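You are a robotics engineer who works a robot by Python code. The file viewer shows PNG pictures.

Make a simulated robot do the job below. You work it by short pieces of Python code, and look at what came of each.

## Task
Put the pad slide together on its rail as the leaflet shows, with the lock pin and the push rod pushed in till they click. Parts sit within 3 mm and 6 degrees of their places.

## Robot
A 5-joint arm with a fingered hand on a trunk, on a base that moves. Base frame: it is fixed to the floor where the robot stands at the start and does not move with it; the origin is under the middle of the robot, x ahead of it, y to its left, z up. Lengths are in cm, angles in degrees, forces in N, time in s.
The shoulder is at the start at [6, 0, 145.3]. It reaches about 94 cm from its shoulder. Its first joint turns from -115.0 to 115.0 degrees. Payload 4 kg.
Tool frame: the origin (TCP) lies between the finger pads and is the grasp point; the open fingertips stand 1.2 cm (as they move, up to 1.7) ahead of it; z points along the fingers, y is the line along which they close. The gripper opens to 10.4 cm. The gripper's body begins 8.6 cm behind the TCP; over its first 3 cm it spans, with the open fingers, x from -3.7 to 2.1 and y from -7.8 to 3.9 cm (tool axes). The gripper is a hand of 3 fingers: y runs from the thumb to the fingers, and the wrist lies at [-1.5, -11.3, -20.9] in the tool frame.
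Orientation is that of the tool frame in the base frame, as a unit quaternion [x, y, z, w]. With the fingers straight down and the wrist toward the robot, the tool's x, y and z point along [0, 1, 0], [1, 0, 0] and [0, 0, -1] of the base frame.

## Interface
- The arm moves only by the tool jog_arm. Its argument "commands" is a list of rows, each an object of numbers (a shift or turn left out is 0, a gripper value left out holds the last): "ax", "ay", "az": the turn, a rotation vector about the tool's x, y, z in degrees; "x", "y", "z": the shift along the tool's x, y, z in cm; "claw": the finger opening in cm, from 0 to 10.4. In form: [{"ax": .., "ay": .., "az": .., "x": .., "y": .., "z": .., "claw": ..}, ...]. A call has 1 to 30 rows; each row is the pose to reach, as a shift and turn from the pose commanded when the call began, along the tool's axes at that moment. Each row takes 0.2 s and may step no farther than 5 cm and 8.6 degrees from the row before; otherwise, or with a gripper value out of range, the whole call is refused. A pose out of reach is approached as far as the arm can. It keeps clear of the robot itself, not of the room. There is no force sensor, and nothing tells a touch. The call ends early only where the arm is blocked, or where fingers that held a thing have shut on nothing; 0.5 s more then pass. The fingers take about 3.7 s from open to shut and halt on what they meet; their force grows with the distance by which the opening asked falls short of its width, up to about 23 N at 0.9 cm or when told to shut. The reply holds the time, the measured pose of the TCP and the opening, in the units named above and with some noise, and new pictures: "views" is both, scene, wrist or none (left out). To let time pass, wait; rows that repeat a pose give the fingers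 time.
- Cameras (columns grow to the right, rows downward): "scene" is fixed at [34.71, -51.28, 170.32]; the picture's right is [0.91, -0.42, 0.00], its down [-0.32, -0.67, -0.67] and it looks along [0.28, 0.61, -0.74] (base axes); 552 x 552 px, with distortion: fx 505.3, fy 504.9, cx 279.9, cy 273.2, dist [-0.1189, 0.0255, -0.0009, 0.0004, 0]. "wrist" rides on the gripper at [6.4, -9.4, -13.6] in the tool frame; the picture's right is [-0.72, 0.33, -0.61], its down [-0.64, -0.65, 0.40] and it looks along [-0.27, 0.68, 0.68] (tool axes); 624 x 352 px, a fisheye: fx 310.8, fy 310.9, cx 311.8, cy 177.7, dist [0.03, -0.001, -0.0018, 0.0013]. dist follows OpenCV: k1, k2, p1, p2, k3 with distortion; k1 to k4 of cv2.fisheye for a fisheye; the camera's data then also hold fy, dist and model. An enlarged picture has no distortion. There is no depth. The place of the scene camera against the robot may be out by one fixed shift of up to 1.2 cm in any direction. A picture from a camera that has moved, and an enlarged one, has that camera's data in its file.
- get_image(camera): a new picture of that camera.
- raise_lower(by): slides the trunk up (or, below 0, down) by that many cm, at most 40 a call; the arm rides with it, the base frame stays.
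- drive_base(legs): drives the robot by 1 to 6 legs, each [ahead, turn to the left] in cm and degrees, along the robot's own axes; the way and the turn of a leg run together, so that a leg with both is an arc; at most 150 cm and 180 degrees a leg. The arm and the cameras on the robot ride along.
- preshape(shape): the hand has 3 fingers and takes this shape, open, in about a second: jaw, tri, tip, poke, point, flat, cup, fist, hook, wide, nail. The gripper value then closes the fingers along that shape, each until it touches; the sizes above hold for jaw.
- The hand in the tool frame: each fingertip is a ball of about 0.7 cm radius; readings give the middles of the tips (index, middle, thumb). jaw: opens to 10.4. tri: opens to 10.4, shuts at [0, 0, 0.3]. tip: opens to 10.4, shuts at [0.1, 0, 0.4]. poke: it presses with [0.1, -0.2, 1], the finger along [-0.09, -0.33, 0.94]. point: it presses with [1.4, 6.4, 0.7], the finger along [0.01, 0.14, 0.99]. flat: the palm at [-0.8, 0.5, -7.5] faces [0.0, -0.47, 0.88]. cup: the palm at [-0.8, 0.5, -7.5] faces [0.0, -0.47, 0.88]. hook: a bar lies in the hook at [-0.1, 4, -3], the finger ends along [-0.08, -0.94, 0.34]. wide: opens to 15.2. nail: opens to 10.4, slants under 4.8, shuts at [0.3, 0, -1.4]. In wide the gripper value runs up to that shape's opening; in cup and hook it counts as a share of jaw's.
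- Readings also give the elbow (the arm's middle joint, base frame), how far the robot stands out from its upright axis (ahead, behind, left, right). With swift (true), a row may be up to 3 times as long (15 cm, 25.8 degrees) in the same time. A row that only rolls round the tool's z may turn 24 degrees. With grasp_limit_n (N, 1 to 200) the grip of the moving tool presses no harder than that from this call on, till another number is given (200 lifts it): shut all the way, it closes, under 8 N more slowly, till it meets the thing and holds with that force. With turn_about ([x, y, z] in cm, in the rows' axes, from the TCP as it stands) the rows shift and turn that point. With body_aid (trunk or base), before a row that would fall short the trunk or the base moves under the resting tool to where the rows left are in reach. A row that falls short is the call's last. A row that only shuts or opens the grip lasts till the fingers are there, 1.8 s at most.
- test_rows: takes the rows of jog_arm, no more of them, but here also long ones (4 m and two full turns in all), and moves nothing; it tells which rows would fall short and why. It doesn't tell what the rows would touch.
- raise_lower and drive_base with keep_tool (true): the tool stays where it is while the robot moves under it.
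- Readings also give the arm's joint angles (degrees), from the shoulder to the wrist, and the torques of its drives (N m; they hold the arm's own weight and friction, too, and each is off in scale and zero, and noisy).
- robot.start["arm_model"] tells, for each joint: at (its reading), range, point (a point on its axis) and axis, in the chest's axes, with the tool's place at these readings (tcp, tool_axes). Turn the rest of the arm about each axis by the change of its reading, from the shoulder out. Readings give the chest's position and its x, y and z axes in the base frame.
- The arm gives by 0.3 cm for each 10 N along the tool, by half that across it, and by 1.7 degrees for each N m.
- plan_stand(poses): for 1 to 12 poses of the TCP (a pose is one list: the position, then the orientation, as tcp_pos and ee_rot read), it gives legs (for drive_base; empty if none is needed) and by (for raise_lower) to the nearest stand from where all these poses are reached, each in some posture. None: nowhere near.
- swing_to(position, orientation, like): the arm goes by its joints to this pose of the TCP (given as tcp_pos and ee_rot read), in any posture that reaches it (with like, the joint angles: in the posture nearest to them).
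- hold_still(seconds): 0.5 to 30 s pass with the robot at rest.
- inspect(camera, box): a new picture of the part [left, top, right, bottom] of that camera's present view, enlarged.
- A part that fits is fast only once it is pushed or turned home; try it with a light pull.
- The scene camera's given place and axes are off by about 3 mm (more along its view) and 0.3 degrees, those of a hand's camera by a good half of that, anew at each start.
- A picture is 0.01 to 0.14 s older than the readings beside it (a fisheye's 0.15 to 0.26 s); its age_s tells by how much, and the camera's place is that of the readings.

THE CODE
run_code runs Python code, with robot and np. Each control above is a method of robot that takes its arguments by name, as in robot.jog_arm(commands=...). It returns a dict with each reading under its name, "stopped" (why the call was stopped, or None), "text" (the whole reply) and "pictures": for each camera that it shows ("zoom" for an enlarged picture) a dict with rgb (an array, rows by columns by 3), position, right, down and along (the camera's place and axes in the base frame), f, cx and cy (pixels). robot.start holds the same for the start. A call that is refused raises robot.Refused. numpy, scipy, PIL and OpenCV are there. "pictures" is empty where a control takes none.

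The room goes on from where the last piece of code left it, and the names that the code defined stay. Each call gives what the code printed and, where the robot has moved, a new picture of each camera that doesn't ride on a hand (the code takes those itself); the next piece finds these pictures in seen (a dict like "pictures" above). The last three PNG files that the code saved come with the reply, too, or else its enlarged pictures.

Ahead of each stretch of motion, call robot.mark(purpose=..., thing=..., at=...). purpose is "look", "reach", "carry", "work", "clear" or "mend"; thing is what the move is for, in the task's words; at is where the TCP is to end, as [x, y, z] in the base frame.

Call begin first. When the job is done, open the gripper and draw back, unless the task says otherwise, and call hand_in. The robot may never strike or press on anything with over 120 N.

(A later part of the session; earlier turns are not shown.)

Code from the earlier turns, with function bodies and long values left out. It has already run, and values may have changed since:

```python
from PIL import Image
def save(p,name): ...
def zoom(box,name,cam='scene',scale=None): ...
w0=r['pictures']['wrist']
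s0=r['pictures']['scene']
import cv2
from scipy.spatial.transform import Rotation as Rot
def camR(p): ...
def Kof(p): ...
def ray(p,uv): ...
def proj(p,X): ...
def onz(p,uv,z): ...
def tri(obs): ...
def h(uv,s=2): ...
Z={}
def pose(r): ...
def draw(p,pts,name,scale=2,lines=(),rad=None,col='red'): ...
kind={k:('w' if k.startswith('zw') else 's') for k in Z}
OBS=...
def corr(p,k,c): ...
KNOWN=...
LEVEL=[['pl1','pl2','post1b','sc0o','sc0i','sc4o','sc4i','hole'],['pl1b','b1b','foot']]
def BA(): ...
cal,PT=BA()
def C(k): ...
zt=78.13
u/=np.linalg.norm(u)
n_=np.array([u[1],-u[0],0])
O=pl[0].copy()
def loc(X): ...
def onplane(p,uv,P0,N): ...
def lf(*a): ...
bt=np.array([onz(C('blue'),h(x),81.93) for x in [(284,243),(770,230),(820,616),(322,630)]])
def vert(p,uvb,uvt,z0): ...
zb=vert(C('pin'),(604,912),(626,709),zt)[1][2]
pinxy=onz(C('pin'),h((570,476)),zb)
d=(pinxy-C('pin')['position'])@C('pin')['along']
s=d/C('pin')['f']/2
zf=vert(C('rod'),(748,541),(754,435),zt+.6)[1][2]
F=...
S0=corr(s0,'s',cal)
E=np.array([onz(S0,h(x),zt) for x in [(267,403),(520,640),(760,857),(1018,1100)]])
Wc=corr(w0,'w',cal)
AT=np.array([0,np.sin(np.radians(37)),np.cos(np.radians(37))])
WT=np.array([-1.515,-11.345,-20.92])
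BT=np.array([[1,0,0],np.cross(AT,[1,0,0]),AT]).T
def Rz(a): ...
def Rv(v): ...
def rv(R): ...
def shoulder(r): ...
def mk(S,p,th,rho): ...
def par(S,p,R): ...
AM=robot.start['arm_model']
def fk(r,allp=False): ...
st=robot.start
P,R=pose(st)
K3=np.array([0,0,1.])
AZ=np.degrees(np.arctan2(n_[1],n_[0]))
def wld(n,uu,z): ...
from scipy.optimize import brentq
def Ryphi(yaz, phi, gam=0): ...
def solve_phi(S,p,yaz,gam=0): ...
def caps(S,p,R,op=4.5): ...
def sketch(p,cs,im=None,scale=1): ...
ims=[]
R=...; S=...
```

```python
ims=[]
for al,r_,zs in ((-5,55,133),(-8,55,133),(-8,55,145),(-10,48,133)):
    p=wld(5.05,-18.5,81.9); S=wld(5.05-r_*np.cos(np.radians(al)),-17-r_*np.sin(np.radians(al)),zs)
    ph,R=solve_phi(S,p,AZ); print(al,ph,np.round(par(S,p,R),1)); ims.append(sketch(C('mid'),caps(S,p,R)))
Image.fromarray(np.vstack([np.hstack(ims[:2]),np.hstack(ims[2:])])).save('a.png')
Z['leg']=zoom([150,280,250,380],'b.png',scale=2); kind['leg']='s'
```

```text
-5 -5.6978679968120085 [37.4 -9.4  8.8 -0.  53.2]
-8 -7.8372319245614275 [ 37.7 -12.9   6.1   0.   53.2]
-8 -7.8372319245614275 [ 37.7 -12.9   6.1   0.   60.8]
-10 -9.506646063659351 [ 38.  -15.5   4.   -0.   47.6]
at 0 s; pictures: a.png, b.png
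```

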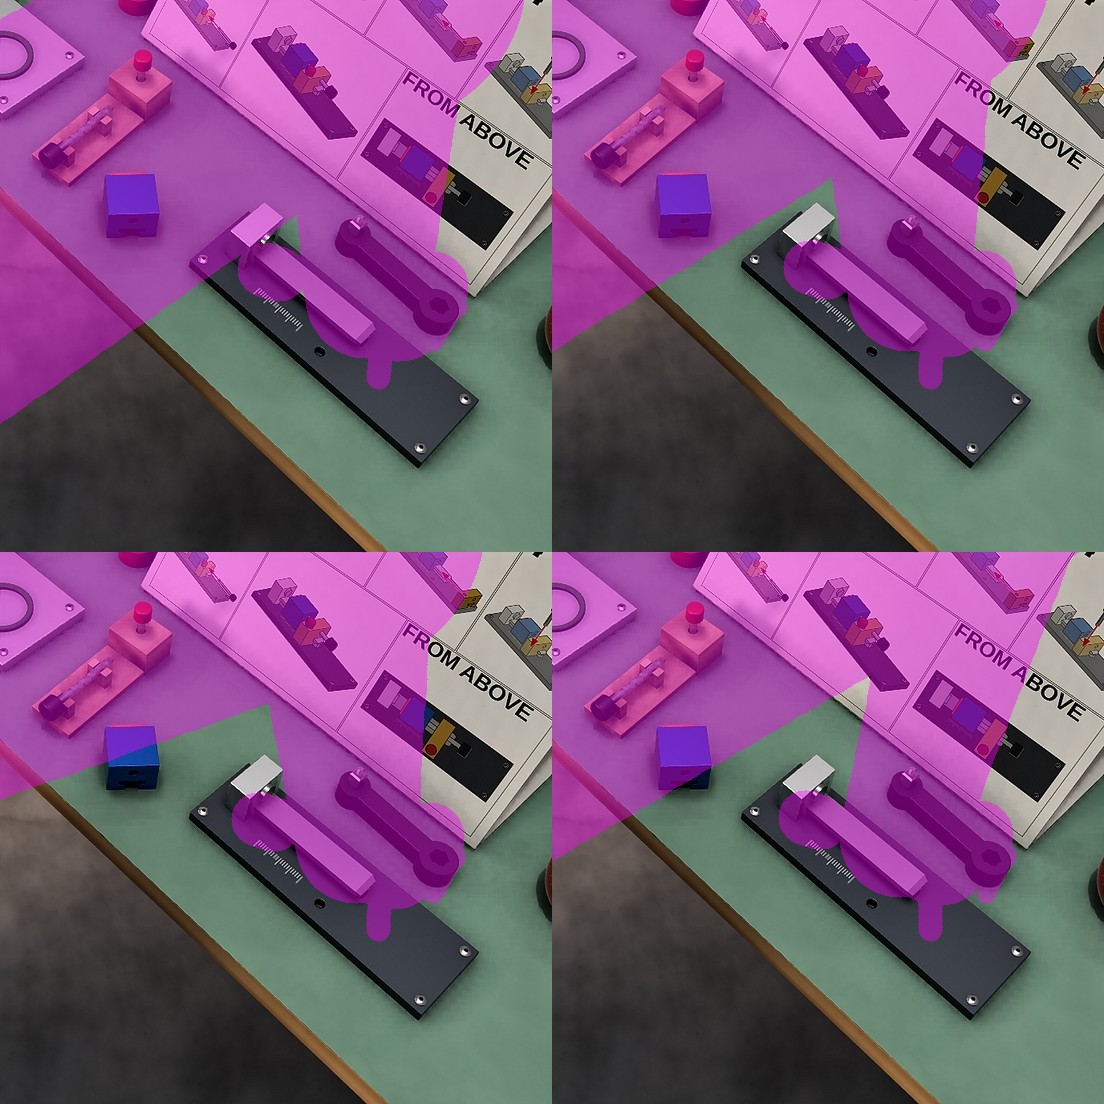

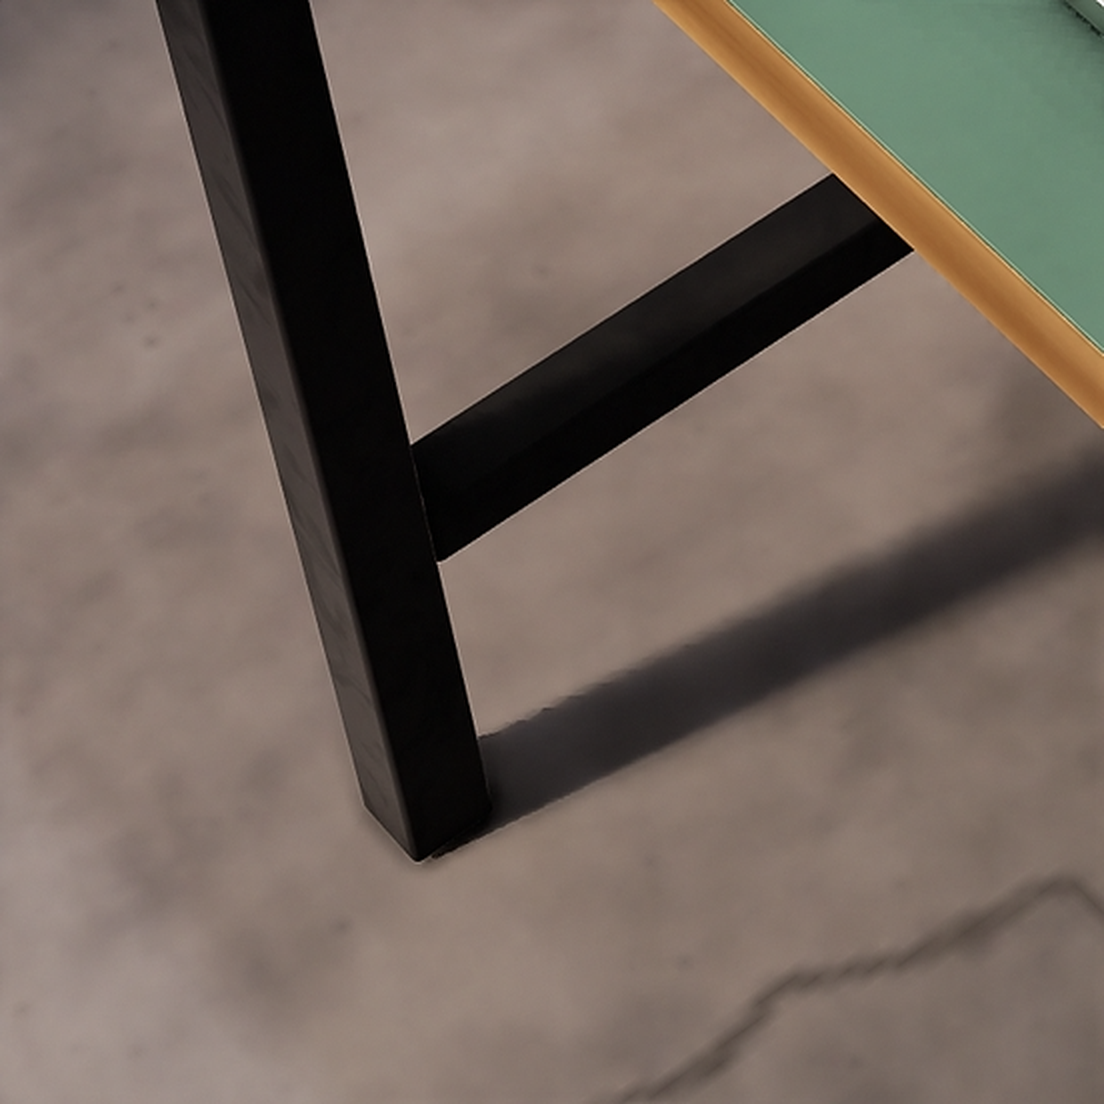

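```python
BLUE=bt.mean(0); BAZ=-23.35
LOG=[]
def show(r):
    global st; st=r; LOG.append({k:v for k,v in r.items() if k!='pictures'})
    P,R=pose(r); S=shoulder(r); Pf,Rf=fk(r)
    print('t',r['time'],'stopped',r['stopped'],'| tcp',P,'loc',loc(P),'open',r['opening'])
    print('  par',np.round(par(S,P,R),2),'S',loc(S),'head',round(np.degrees(np.arctan2(r['chest axes'][0][1],r['chest axes'][0][0])),2),'fk-meas',Pf-P,rv(Rf@R.T))
    print('  tips',r['fingertips'],'q',r['joint angles'],'tq',r['joint torques'])
    return r
def basepose(r): 
    c=r['chest position']; a=r['chest axes'][0]; return np.array([c[0],c[1],np.degrees(np.arctan2(a[1],a[0]))])
def sim(b,legs,N=1):
    x,y,hd=b; out=[]
    for d,t in legs:
        for i in range(N):
            tt=np.radians(t/N); ch=d/N*(np.sinc(tt/2/np.pi)); m=np.radians(hd)+tt/2; x+=ch*np.cos(m); y+=ch*np.sin(m); hd+=t/N; out.append([x,y,hd])
    return np.array(out)
def sh(b,z=133): return np.array([b[0]+6*np.cos(np.radians(b[2])),b[1]+6*np.sin(np.radians(b[2])),z])
legs=[[0,-146],[-41.2,38]]
b=sim(basepose(st),legs)[-1]; print(b,loc(sh(b)),solve_phi(sh(b),np.r_[BLUE[:2],81],BAZ)[0])
robot.mark(purpose='reach',thing='blue slide',at=[float(BLUE[0]),float(BLUE[1]),81.0])
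r=show(robot.drive_base(legs=legs)); print(r['text'])
```

```text
[  24.323   32.374 -108.   ] [-38.156  46.311  53.68 ] -5.356395389274495
t 8.9 stopped None | tcp [ 32.33   2.16 101.85] loc [-35.58  20.02  22.53] open 10.34
  par [ 36.92   0.31 -71.6    0.07  27.85] S [-38.143  47.583  66.034] head -106.32 fk-meas [-0.041  0.213  0.121] [-0.015  0.017  0.063]
  tips [[0.58, 5.88, 0.26], [-1.01, 5.91, 0.43], [0.02, -5.97, 0.2]] q [-34.9, 68.5, 0.0, 145.7, 0.0, -71.1, 0.4] tq [-0.13, -12.09, -0.05, 3.48, 0.04, -0.77, -0.13]
time: 8.9
tcp_pos: [32.33, 2.16, 101.85]
ee_rot: [0.987, 0.158, 0.002, -0.001]
opening: 10.34
shape: jaw
fingertips: [[0.58, 5.88, 0.26], [-1.01, 5.91, 0.43], [0.02, -5.97, 0.2]]
joint angles: [-34.9, 68.5, 0.0, 145.7, 0.0, -71.1, 0.4]
joint torques: [-0.13, -12.09, -0.05, 3.48, 0.04, -0.77, -0.13]
elbow: [32.5, -3.37, 154.08]
trunk travel left (down, up): [-96.6, 2.4]
robot x, y, heading: [24.09, 33.58, -106.2]
stands out: [41.3, 28.6, 32.6, 32.6]
chest position: [23.81, 33.65, 145.35]
chest axes: [[-0.281, -0.9597, 0.0006], [0.9597, -0.281, -0.0002], [0.0003, 0.0005, 1.0]]
at 9 s; pictures: scene
```

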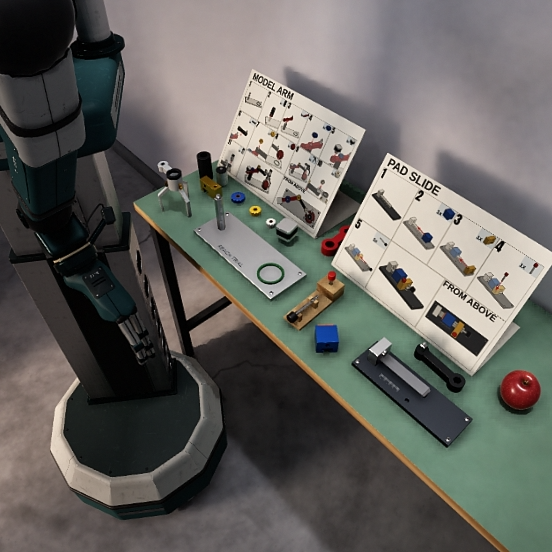

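```python
def meas(r):
    P,R=pose(r); Pf,Rf=fk(r); P=.7*P+.3*(Pf-FKB); R=Rv(.6*rv(Rf@R.T))@R; S=shoulder(r); t=par(S,P,R); return P,mk(S,P,t[0],t[1])
FKB=np.array([0,0,.1])
def reset_cmd():
    global CP,CR; CP,CR=meas(st)
def rows_for(poses,claws=None):
    rows=[]
    for i,(p,R) in enumerate(poses):
        d=CR.T@(p-CP); a=rv(CR.T@R); row=dict(x=d[0],y=d[1],z=d[2],ax=a[0],ay=a[1],az=a[2]); row={k:round(float(v),4) for k,v in row.items()}
        if claws is not None and claws[i] is not None: row['claw']=float(claws[i])
        rows.append(row)
    return rows
def path(wps,step=3.5,astep=6.5,smooth=True):
    # waypoints (p,theta,rho); rounded corners, eased ends
    S=shoulder(st); t=par(S,CP,CR); Q=np.array([np.r_[CP,t[0],t[1]]]+[np.r_[w[0],w[1],w[2]] for w in wps])
    if smooth and len(Q)>2:
        for _ in range(3):
            N=[Q[0]]
            for i in range(len(Q)-1):
                if i>0:N.append(.75*Q[i]+.25*Q[i+1])
                if i<len(Q)-2:N.append(.25*Q[i]+.75*Q[i+1])
            Q=np.array(N+[Q[-1]])
    D=np.vstack([np.linspace(Q[i],Q[i+1],12,endpoint=False) for i in range(len(Q)-1)]+[Q[-1:]])
    Rs=[mk(S,d[:3],d[3],d[4]) for d in D]
    c=np.r_[0,np.cumsum([max(np.linalg.norm(D[i+1,:3]-D[i,:3])/step,np.linalg.norm(rv(Rs[i+1]@Rs[i].T))/astep,1e-9) for i in range(len(D)-1)])]
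    n=int(np.ceil(c[-1])); w=np.r_[.5,np.ones(n-1),.5] if n>1 else np.ones(1); s=np.cumsum(w)/w.sum()*c[-1]
    E=np.array([np.interp(s,c,D[:,j]) for j in range(5)]).T
    return [(e[:3],mk(S,e[:3],e[3],e[4])) for e in E]
def run(poses,claw=None,gain=.4,test=True,**kw):
    global CP,CR
    claws=claw if isinstance(claw,(list,np.ndarray)) else [claw]*len(poses)
    rows=rows_for(poses,claws)
    if test:
        t=robot.test_rows(commands=rows)
        if 'every row is in reach' not in t['text']: raise RuntimeError(t['text'])
    r=show(robot.jog_arm(commands=rows,**kw)); CP,CR=poses[-1]; P,R=meas(r)
    print('  rows',len(rows),'err loc',loc(P)-loc(CP),'rot(tool)',rv(CR.T@R))
    if r['stopped']: print(r['text']); CP,CR=P,R
    else: CP=CP+gain*(P-CP); CR=Rv(gain*rv(R@CR.T))@CR
    return r
def wp(p,R): t=par(shoulder(st),p,R); return (p,t[0],t[1])
def wpic(name,file=None,scale=2):
    p=robot.get_image(camera='wrist')['pictures']['wrist']; Z[name]=p; kind[name]='w'
    if file: Image.fromarray(p['rgb']).resize((624*scale,352*scale),Image.LANCZOS).save(file)
    return p
def zm(name,box,file,cam='scene'):
    Z[name]=zoom([int(x) for x in box],file,cam,2); kind[name]=cam[0]; return Z[name]
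reset_cmd()
pg=np.r_[BLUE[:2],81.0]; ph,Rg=solve_phi(shoulder(st),pg,BAZ); print(ph)
run(path([wp(pg+[0,0,20],Rg)]),claw=6.8)
r=show(robot.raise_lower(by=-13)); reset_cmd()
wpic('w1','a.png')
```

```text
-6.005313563842221
Traceback (most recent call last):
  File "code17", line 50, in <module>
    run(path([wp(pg+[0,0,20],Rg)]),claw=6.8)
    ~~~^^^^^^^^^^^^^^^^^^^^^^^^^^^^^^^^^^^^^
  File "code17", line 35, in run
    if 'every row is in reach' not in t['text']: raise RuntimeError(t['text'])
                                                 ^^^^^^^^^^^^^^^^^^^^^^^^^^^^^
RuntimeError: would fall short: row 4, 5, 6, 7, 8, 9, 10, 11, 12 (row 4: the arm would meet the robot's body; short by 0.3 cm and 0.0 degrees; another posture of the arm reaches the last pose; with body_aid the robot looks for a place from which the rows are in reach)
fingertips at the last pose, as now bent (base frame): [[75.4, -1.9, 100.8], [74.8, -3.5, 100.9], [64.4, 2.2, 100.9]]
at 9 s; pictures: scene
```

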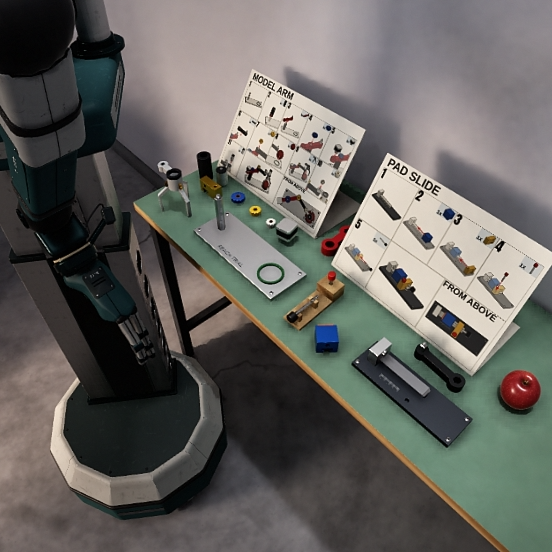

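```python
S=shoulder(st); hd=basepose(st)[2]
def polar(r_,j,z): a=np.radians(hd+j); return np.array([S[0]+r_*np.cos(a),S[1]+r_*np.sin(a),z])
for r_,z in ((35,101),(45,101),(55,101),(55,90),(65,101),(45,85)):
    ps=[polar(r_,35,z)]+[polar(r_,j,z) for j in range(40,112,6)]
    t=robot.test_rows(commands=rows_for([(p,mk(S,p,37,0)) for p in ps])); print(r_,z,t['text'].split('\n')[0])
for r_,z in ((35,101),(55,101)):
    ps=[polar(r_,j,z) for j in range(35,-110,-6)]
    t=robot.test_rows(commands=rows_for([(p,mk(S,p,37,0)) for p in ps])); print(r_,z,t['text'].split('\n')[0])
```

```text
35 101 would fall short: row 5, 6, 7, 8, 9, 10, 11, 12, 13 (row 5: the arm would meet the robot's body; short by 0.3 cm and 0.0 degrees; no clear posture reaches the last pose from here; it does with the tool turned by [1.0, 15.0, 0.0] degrees about the base axes; with body_aid the robot looks for a place from which the rows are in reach)
45 101 every row is in reach
55 101 every row is in reach
55 90 every row is in reach
65 101 every row is in reach
45 85 every row is in reach
35 101 every row is in reach
55 101 every row is in reach
at 9 s; pictures: scene
```

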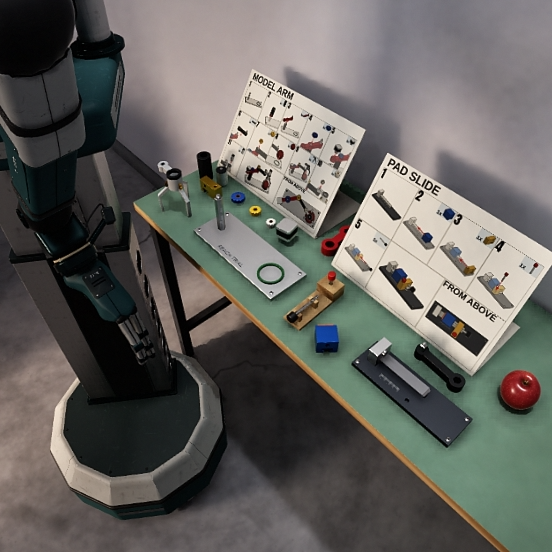

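```python
run(path([(polar(48,43,101.5),37,-3),wp(pg+[0,0,20],Rg)]),claw=6.8)
r=show(robot.raise_lower(by=-12)); reset_cmd()
wpic('w1','a.png')
```

```text
t 12.2 stopped None | tcp [ 70.03  -0.22 101.12] loc [-0.069  7.14  21.8  ] open 6.58
  par [ 37.11  -9.85 -30.86  -0.23  49.88] S [-38.314  47.247  65.96 ] head -106.32 fk-meas [-0.247 -0.187 -0.   ] [-0.07  -0.179 -0.031]
  tips [[0.57, 4.12, 0.4], [-1.13, 4.26, 0.36], [0.09, -4.25, 0.29]] q [-75.1, 65.7, 0.0, 101.4, 0.0, -24.4, -10.1] tq [-0.78, -17.24, -0.08, -2.04, 0.05, -0.72, -0.04]
  rows 15 err loc [ 0.071 -0.296  0.09 ] rot(tool) [ 0.166  0.025 -0.233]
t 14.3 stopped None | tcp [69.94 -0.2  89.06] loc [-0.149  7.185  9.74 ] open 6.58
  par [ 37.42  -9.88 -31.12  -0.07  49.84] S [-38.215  47.374  54.081] head -106.32 fk-meas [-0.065  0.057  0.117] [0.097 0.073 0.052]
  tips [[0.57, 4.12, 0.4], [-1.13, 4.26, 0.36], [0.09, -4.25, 0.29]] q [-75.2, 65.8, 0.0, 101.4, 0.0, -24.5, -9.9] tq [-0.34, -16.95, 0.0, -2.6, 0.04, -0.81, -0.1]
at 14 s; pictures: scene, a.png
```

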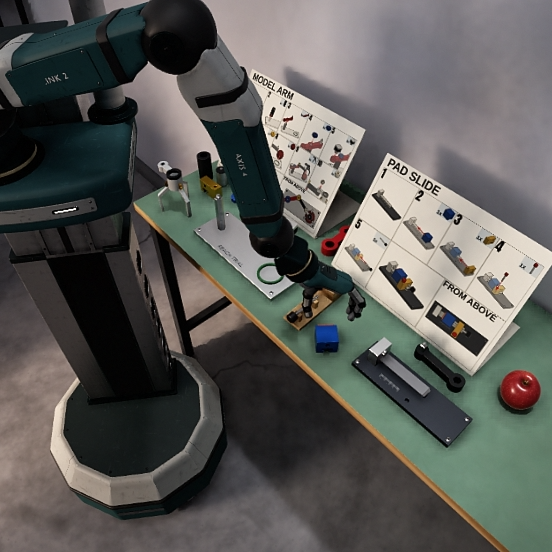

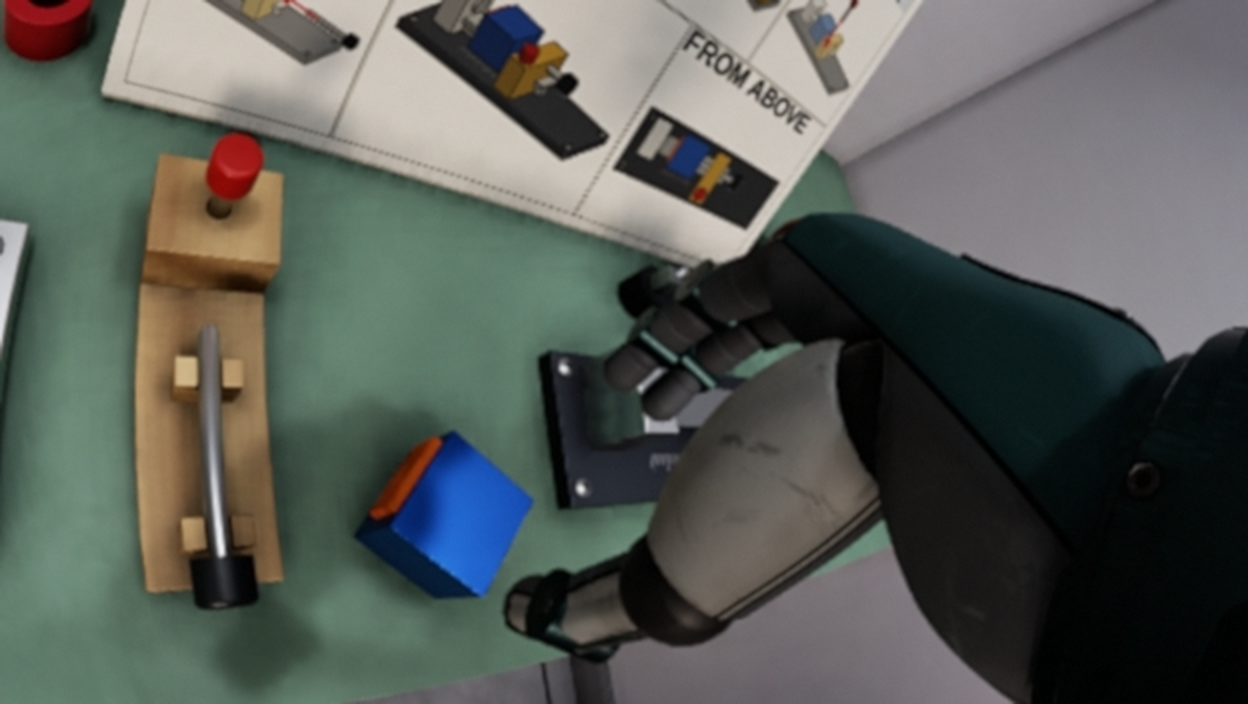

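```python
zm('w1a',[168,200,278,310],'a.png','wrist');zm('w1b',[55,60,165,170],'b.png','wrist');zm('w1c',[255,160,360,265],'c.png','wrist')
for p,r in ((w0,robot.start),(Z['w1'],st),(Z['w1a'],st)):
    P,R=pose(r); print(R.T@(p['position']-P),rv(R.T@camR(p)),p['position'],p['along'])
```

```text
[  6.517  -9.373 -13.65 ] [-38.839  47.965 134.433] [ 16.17  16.94 115.57] [ 0.714  0.169 -0.68 ]
[  6.363  -9.641 -13.817] [-38.766  47.859 134.434] [ 64.16  10.76 102.13] [ 0.494 -0.581 -0.648]
[  6.363  -9.641 -13.817] [-38.766  47.859 134.434] [ 64.16  10.76 102.13] [ 0.494 -0.581 -0.648]
at 14 s; pictures: a.png, b.png, c.png
```

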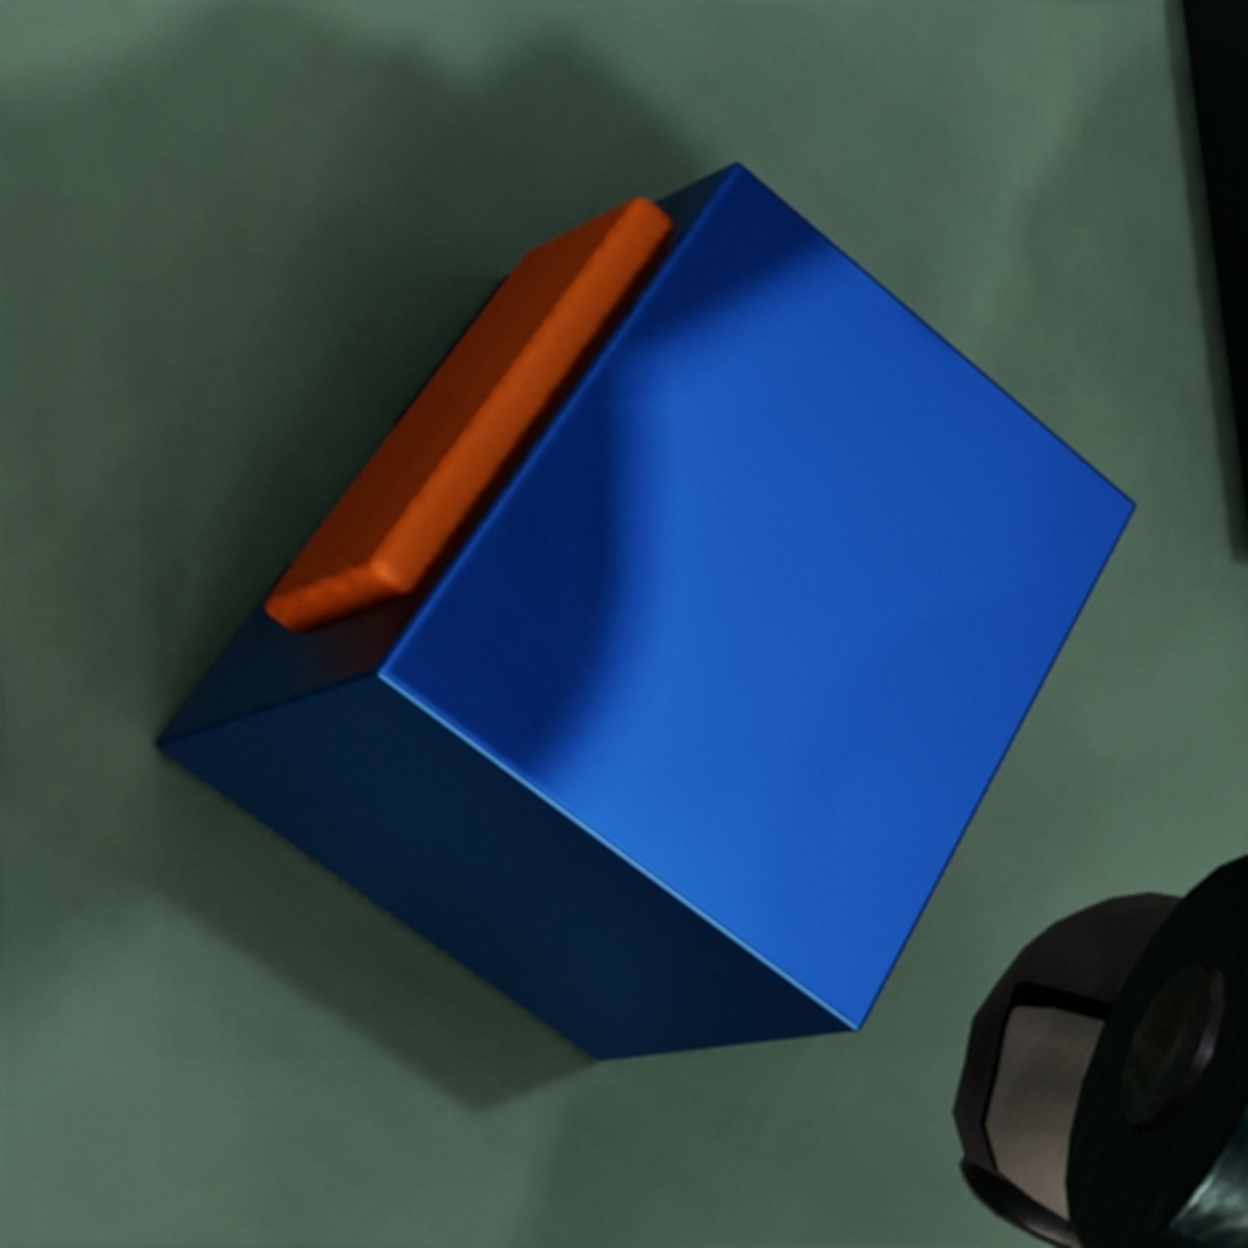

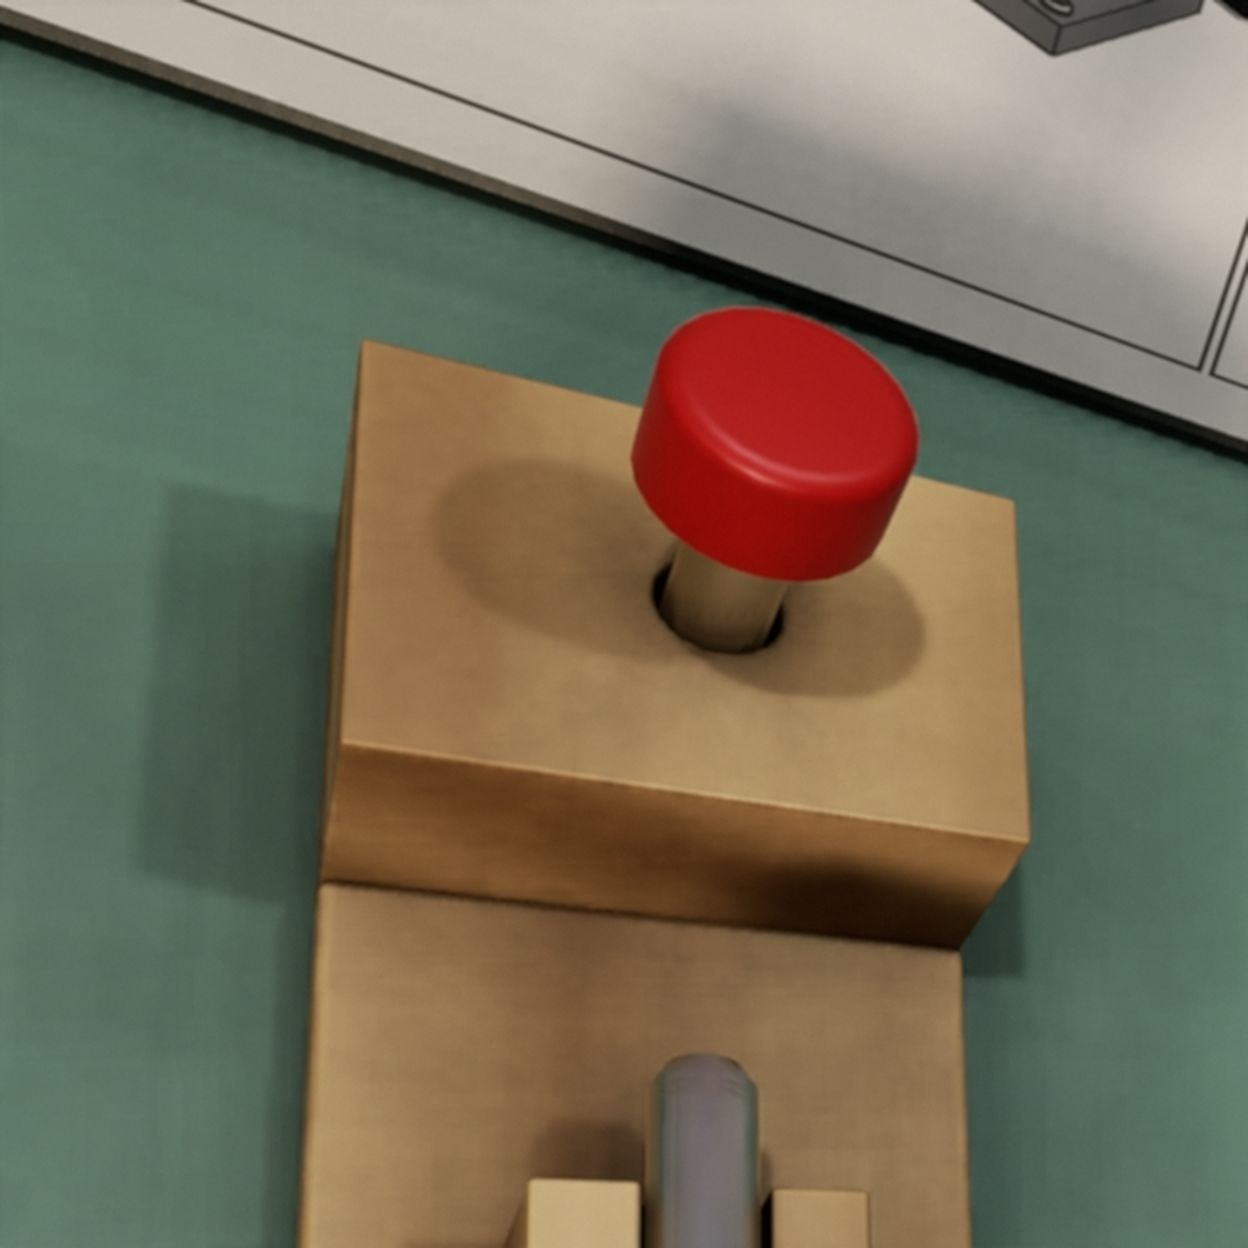

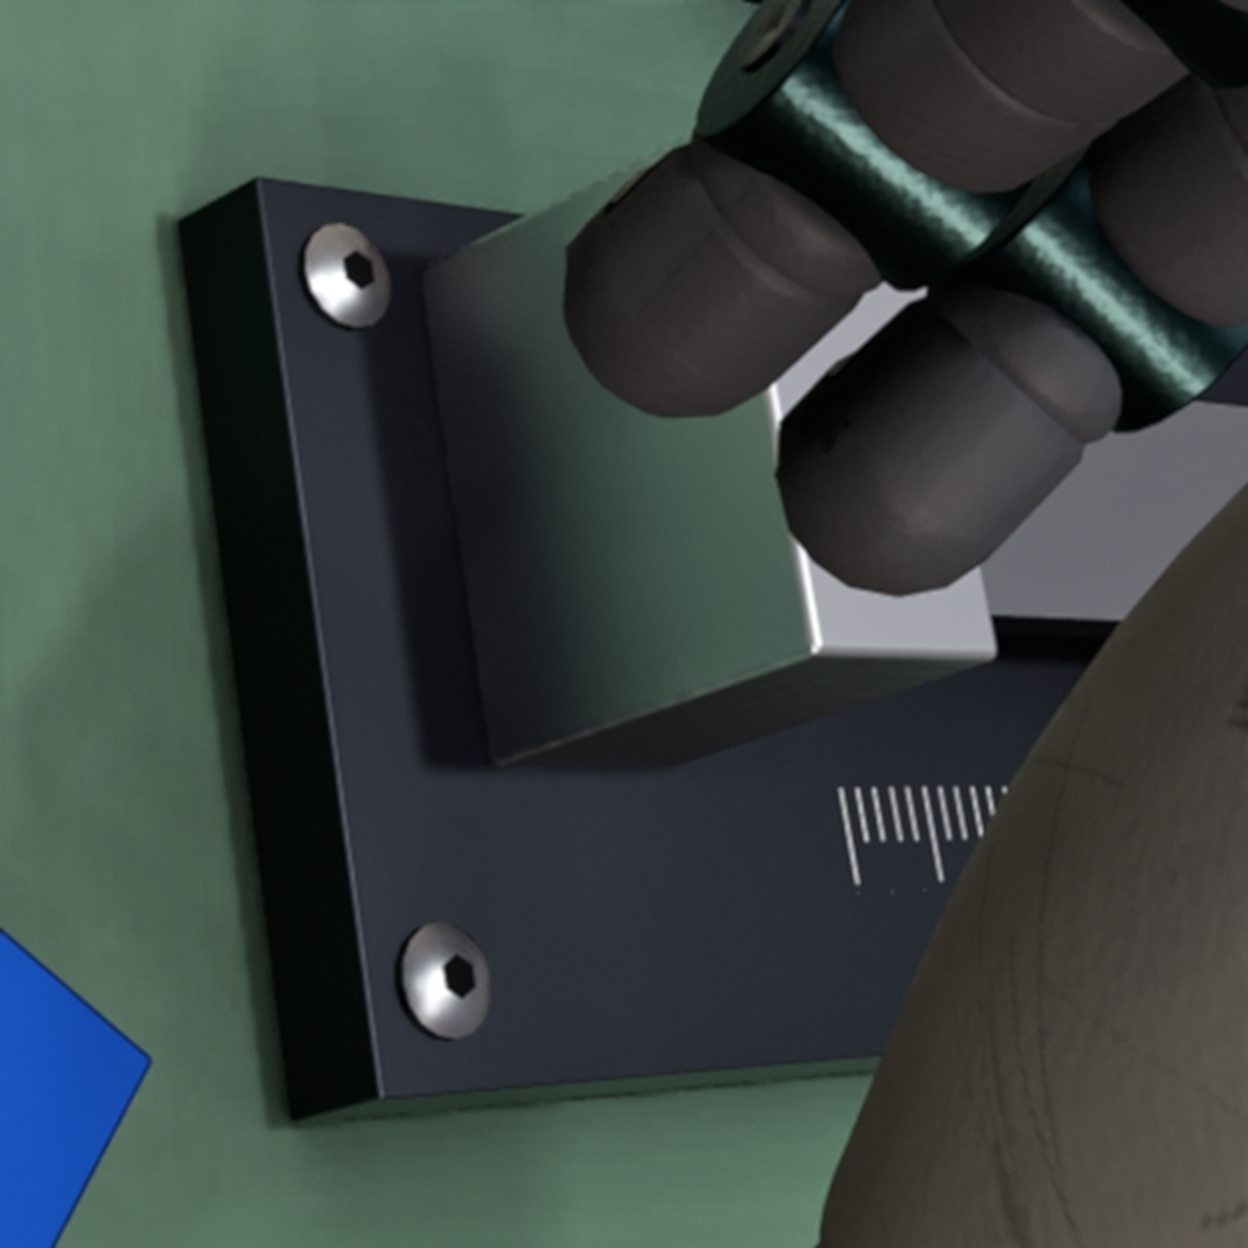

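```python
zm('w1d',[35,155,190,310],'a.png','wrist');zm('hand1',[290,270,375,355],'b.png')
P,R=meas(st); tips1=P+np.array(st['fingertips'])@R.T
draw(C('hand1'),tips1,'b.png',rad=.7)
zm('w1e',[235,140,415,330],'c.png','wrist');draw(C('w1e'),tips1,'c.png',rad=.7)
```

```text
at 14 s; pictures: a.png, b.png, c.png
```

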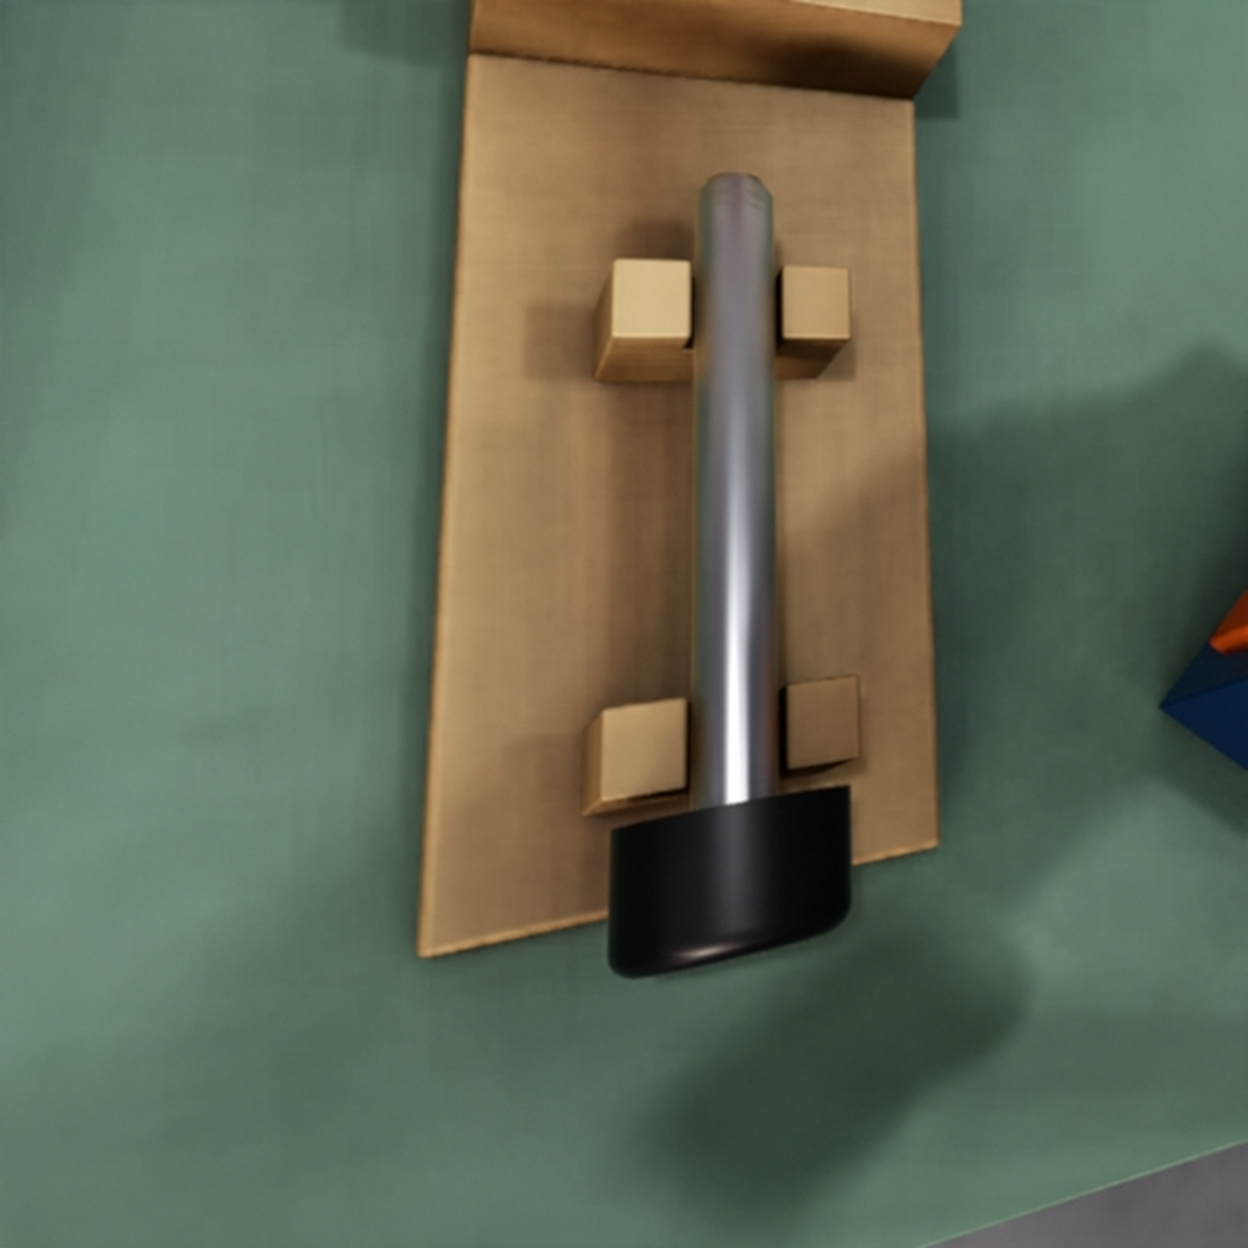

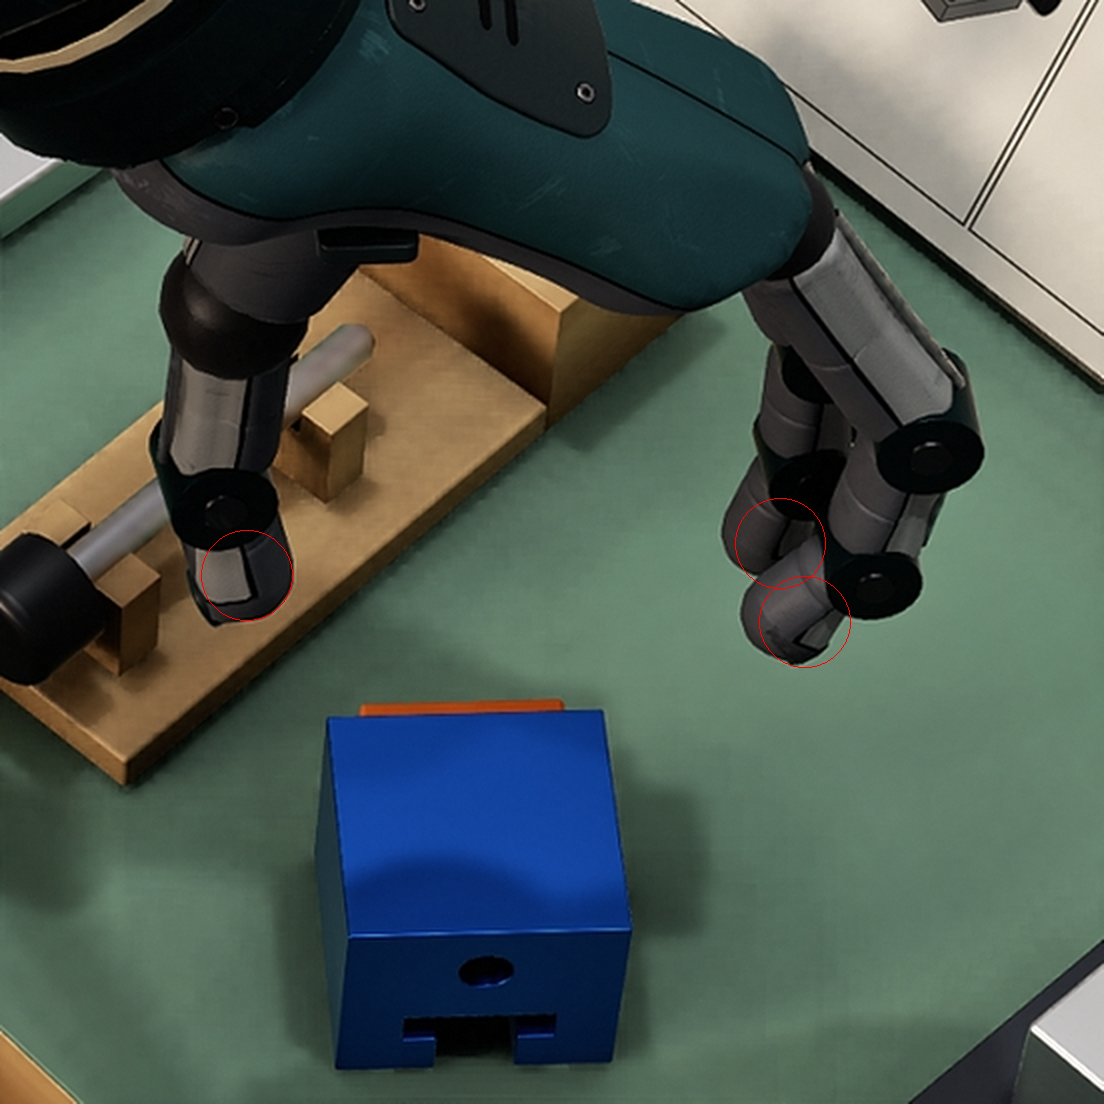

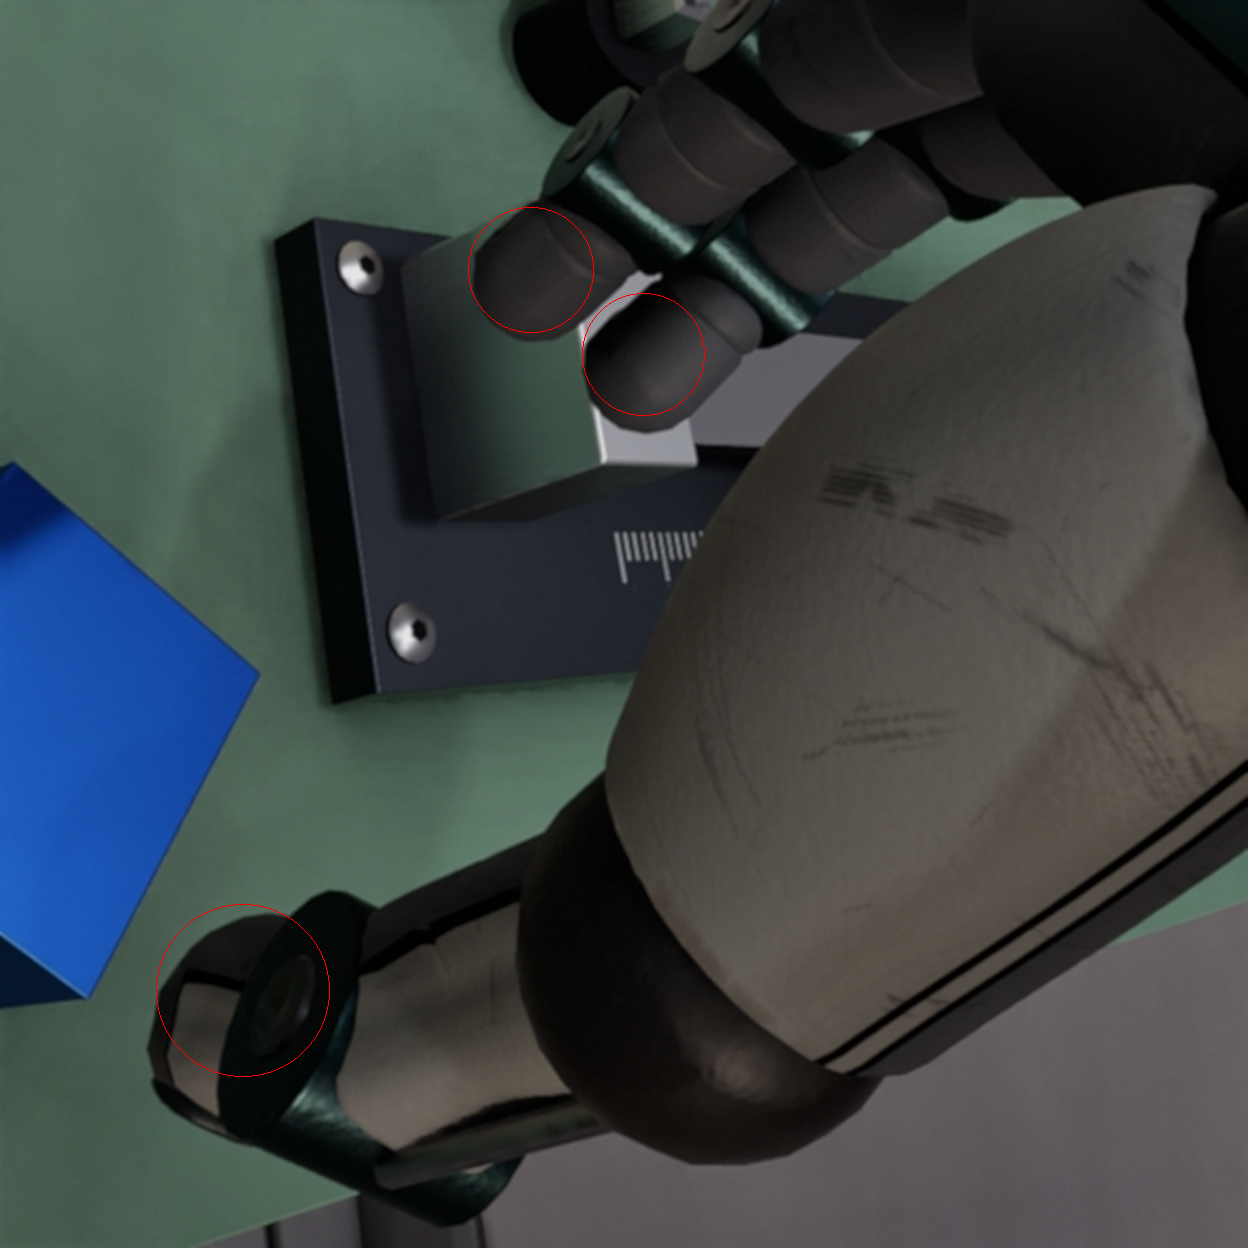

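```python
def add(n,*o): OBS.setdefault(n,[]).extend(o)
add('b1',('w1a',(859,1029)));add('b2',('w1a',(1136,505)));add('b1b',('w1a',(597,1061)))
add('b3',('blue',(770,230)),('w1a',(737,161)));add('b4',('blue',(284,243)),('w1a',(379,674)))
add('scr1',('w1c',(459,976)));add('scr2',('w1c',(358,270)),('zw1',(537,341)))
add('pl1',('w1c',(381,1099)));add('pl2',('w1c',(258,177)));add('pl1b',('w1c',(292,1121)))
add('post1',('w1c',(815,652)));add('post1b',('w1c',(494,767)));add('post2',('w1c',(998,655)),('railA',(444,353)))
add('sc0o',('w1c',(857,884)));add('sc0i',('w1c',(840,788)))
add('wb1',('pin',(268,452)),('w1b',(342,742)));add('wb2',('pin',(626,709)),('w1b',(1030,842)));add('wb3',('pin',(874,502)),('w1b',(1015,501)))
add('pintop',('pin',(594,258)),('w1b',(790,388)))
for i,(a,b) in enumerate([((599,319),(612,336)),((655,274),(615,259)),((702,308),(690,261)),((644,353),(688,336)),((708,400),(783,338)),((765,354),(783,266)),((811,388),(849,268)),((754,435),(850,339)),((333,535),(603,708)),((380,570),(686,697)),((443,619),(787,684)),((489,655),(858,675)),((431,701),(860,756))]): add('f%d'%i,('rod',a),('w1d',b))
add('sb1',('rod',(116,690)),('w1d',(420,957)));add('sb2',('rod',(437,940)),('w1d',(939,847)))
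LEVEL+= [['b1','b2','b3','b4','y1','y2','y3'],['wb1','wb2','wb3'],['f%d'%i for i in range(13)]]
CAMT=np.array([6.4,-9.4,-13.6]); CAMR=Rv([-38.80,47.91,134.43])
def tcp_of(p): R=camR(p)@CAMR.T; return p['position']-R@CAMT,R
P1,R1=tcp_of(Z['w1']); print(P1,meas(st)[0],tcp_of(w0)[0],meas(robot.start)[0])
tips1=P1+np.array(st['fingertips'])@R1.T
KNOWN+=[('hand1',(768,533),tips1[0],.1),('hand1',(788,615),tips1[1],.1),('hand1',(243,573),tips1[2],.12),('w1e',(536,279),tips1[0],.07),('w1e',(647,369),tips1[1],.07)]
cal,PT=BA()
for n in PT: print(n,PT[n],loc(PT[n]))
```

```text
[69.705 -0.111 89.271] [69.92  -0.183 89.065] [ 27.517  17.053 101.949] [ 27.571  16.963 101.885]
cost 24.757829282869526 294 c [-0.49   0.076 -1.49  -0.005 -0.181 -0.266 -0.033 -0.004  0.123 -0.148  0.102 -0.105] sd [0.25  0.079 0.19  0.083 0.109 0.109 0.052 0.05  0.069 0.057 0.046 0.062 0.058 0.062 0.087]
scr1 [73.099 -7.439 79.654] [ 0.848 -0.65   0.334]
scr3 [ 85.523 -28.052  79.66 ] [  6.978 -23.924   0.34 ]
pl1 [72.016 -6.974 79.377] [-0.061  0.1    0.057]
pl2 [79.644 -4.753 79.372] [7.884 0.089 0.052]
pl1b [72.038 -6.942 78.238] [-0.03   0.125 -1.082]
post1 [75.116 -7.832 83.334] [ 2.673 -1.594  4.014]
post1b [75.128 -7.841 79.431] [ 2.682 -1.607  0.111]
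sc0o [ 75.24  -12.339  79.419] [ 1.525 -5.954  0.099]
sc0i [ 76.084 -12.075  79.41 ] [ 2.41  -5.938  0.09 ]
sc4o [ 76.584 -16.941  79.416] [  1.522 -10.749   0.096]
sc4i [ 77.439 -16.666  79.415] [  2.42  -10.725   0.095]
hole [ 77.279 -19.388  79.41 ] [  1.501 -13.292   0.09 ]
b1 [66.768 -1.075 82.037] [-3.439  7.237  2.717]
b2 [70.925 -2.868 82.037] [0.046 4.348 2.717]
b1b [66.764 -1.06  78.224] [-3.439  7.252 -1.096]
y1 [65.087 54.983 82.047] [10.702 61.508  2.727]
y2 [67.321 55.732 82.039] [13.056 61.599  2.719]
y3 [65.236 62.213 82.049] [12.877 68.404  2.729]
yh [65.863 56.514 82.059] [11.877 62.758  2.739]
mot [69.411 60.892 83.989] [16.513 65.963  4.669]
blk [66.304 66.234 86.211] [15.032 71.963  6.891]
bluenut [70.836 52.5   79.82 ] [15.522 57.509  0.5  ]
os1 [56.743 44.513 79.567] [-0.248 53.804  0.247]
os2 [65.447 47.065 79.581] [ 8.822 53.808  0.261]
op1 [55.376 45.273 79.235] [-1.346 54.918 -0.085]
op2 [66.137 48.325 79.4  ] [ 9.838 54.823  0.08 ]
hex [62.246 42.663 90.425] [ 4.513 50.482 11.105]
claw [55.141 56.562 90.255] [ 1.601 65.818 10.935]
foot [56.096 51.585 78.237] [ 1.119 60.773 -1.083]
b3 [72.663  1.088 82.042] [2.826 7.655 2.722]
b4 [68.486  2.881 82.046] [-0.679 10.551  2.726]
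scr2 [79.017 -5.708 79.657] [ 7.014 -0.652  0.337]
post2 [75.725 -9.945 83.356] [ 2.663 -3.794  4.036]
wb1 [74.779 13.793 81.588] [ 8.427 19.254  2.268]
wb2 [76.444  9.153 81.591] [ 8.721 14.333  2.271]
wb3 [80.152 10.484 81.595] [12.653 14.568  2.275]
pintop [77.495 12.202 84.943] [10.586 16.964  5.623]
f0 [71.011 11.077 80.972] [ 4.047 17.706  1.652]
f1 [71.906 11.392 80.972] [ 4.995 17.757  1.652]
f2 [72.154 10.729 80.971] [ 5.047 17.051  1.651]
f3 [71.247 10.417 80.975] [ 4.089 17.007  1.655]
f4 [71.565  9.521 80.971] [ 4.142 16.057  1.651]
f5 [72.467  9.839 80.97 ] [ 5.097 16.109  1.65 ]
f6 [72.704  9.177 80.974] [ 5.139 15.407  1.654]
f7 [71.795  8.852 80.974] [ 4.175 15.351  1.654]
f8 [66.958  9.616 80.964] [-0.252 17.443  1.644]
f9 [67.202  8.945 80.968] [-0.207 16.731  1.648]
f10 [67.518  8.055 80.964] [-0.154 15.788  1.644]
f11 [67.748  7.389 80.968] [-0.12  15.084  1.648]
f12 [66.864  7.075 80.978] [-1.056 15.031  1.658]
sb1 [64.507 10.092 78.928] [-2.471 18.589 -0.392]
sb2 [66.154  5.462 79.011] [-2.192 13.683 -0.309]
at 14 s; pictures: none, as the robot has not moved
```

```python
B4=np.array([PT[k] for k in ['b1','b2','b3','b4']]); d=B4[1]-B4[0]+B4[2]-B4[3]; BAZ=np.degrees(np.arctan2(d[1],d[0])); print(BAZ)
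pg=CP+(B4.mean(0)-[0,0,.9]-P1); ph,Rg=solve_phi(shoulder(st),pg,BAZ); print(pg,ph)
robot.mark(purpose='reach',thing='blue slide',at=pg.tolist())
ps=path([wp(pg,Rg)],step=2.2)
run(ps+[ps[-1]],claw=[None]*len(ps)+[0],grasp_limit_n=12)
wpic('w2','a.png'); print(tcp_of(Z['w2'])[0]); zm('hand2',[295,300,360,365],'b.png'); zm('w2a',[190,170,350,330],'c.png','wrist')
```

```text
-23.284839338196356
[69.926 -0.065 80.934] -5.896562015808126
t 17.3 stopped None | tcp [69.98 -0.07 80.69] loc [-0.075  7.298  1.37 ] open 4.19
  par [ 37.63  -9.71 -31.02  -0.    54.18] S [-38.201  47.35   54.07 ] head -106.32 fk-meas [-0.141 -0.053  0.112] [-0.03   0.049 -0.039]
  tips [[0.56, 2.72, 0.45], [-1.06, 2.72, 0.45], [0.0, -2.87, 0.23]] q [-75.2, 79.3, 0.0, 90.8, 0.0, -27.7, -9.8] tq [-0.82, -18.13, 0.02, -2.06, 0.04, -0.64, -0.08]
  rows 6 err loc [ 0.006 -0.023 -0.241] rot(tool) [-0.205 -0.025  0.031]
[69.549 -0.016 80.925]
at 17 s; pictures: scene, a.png, b.png, c.png
```

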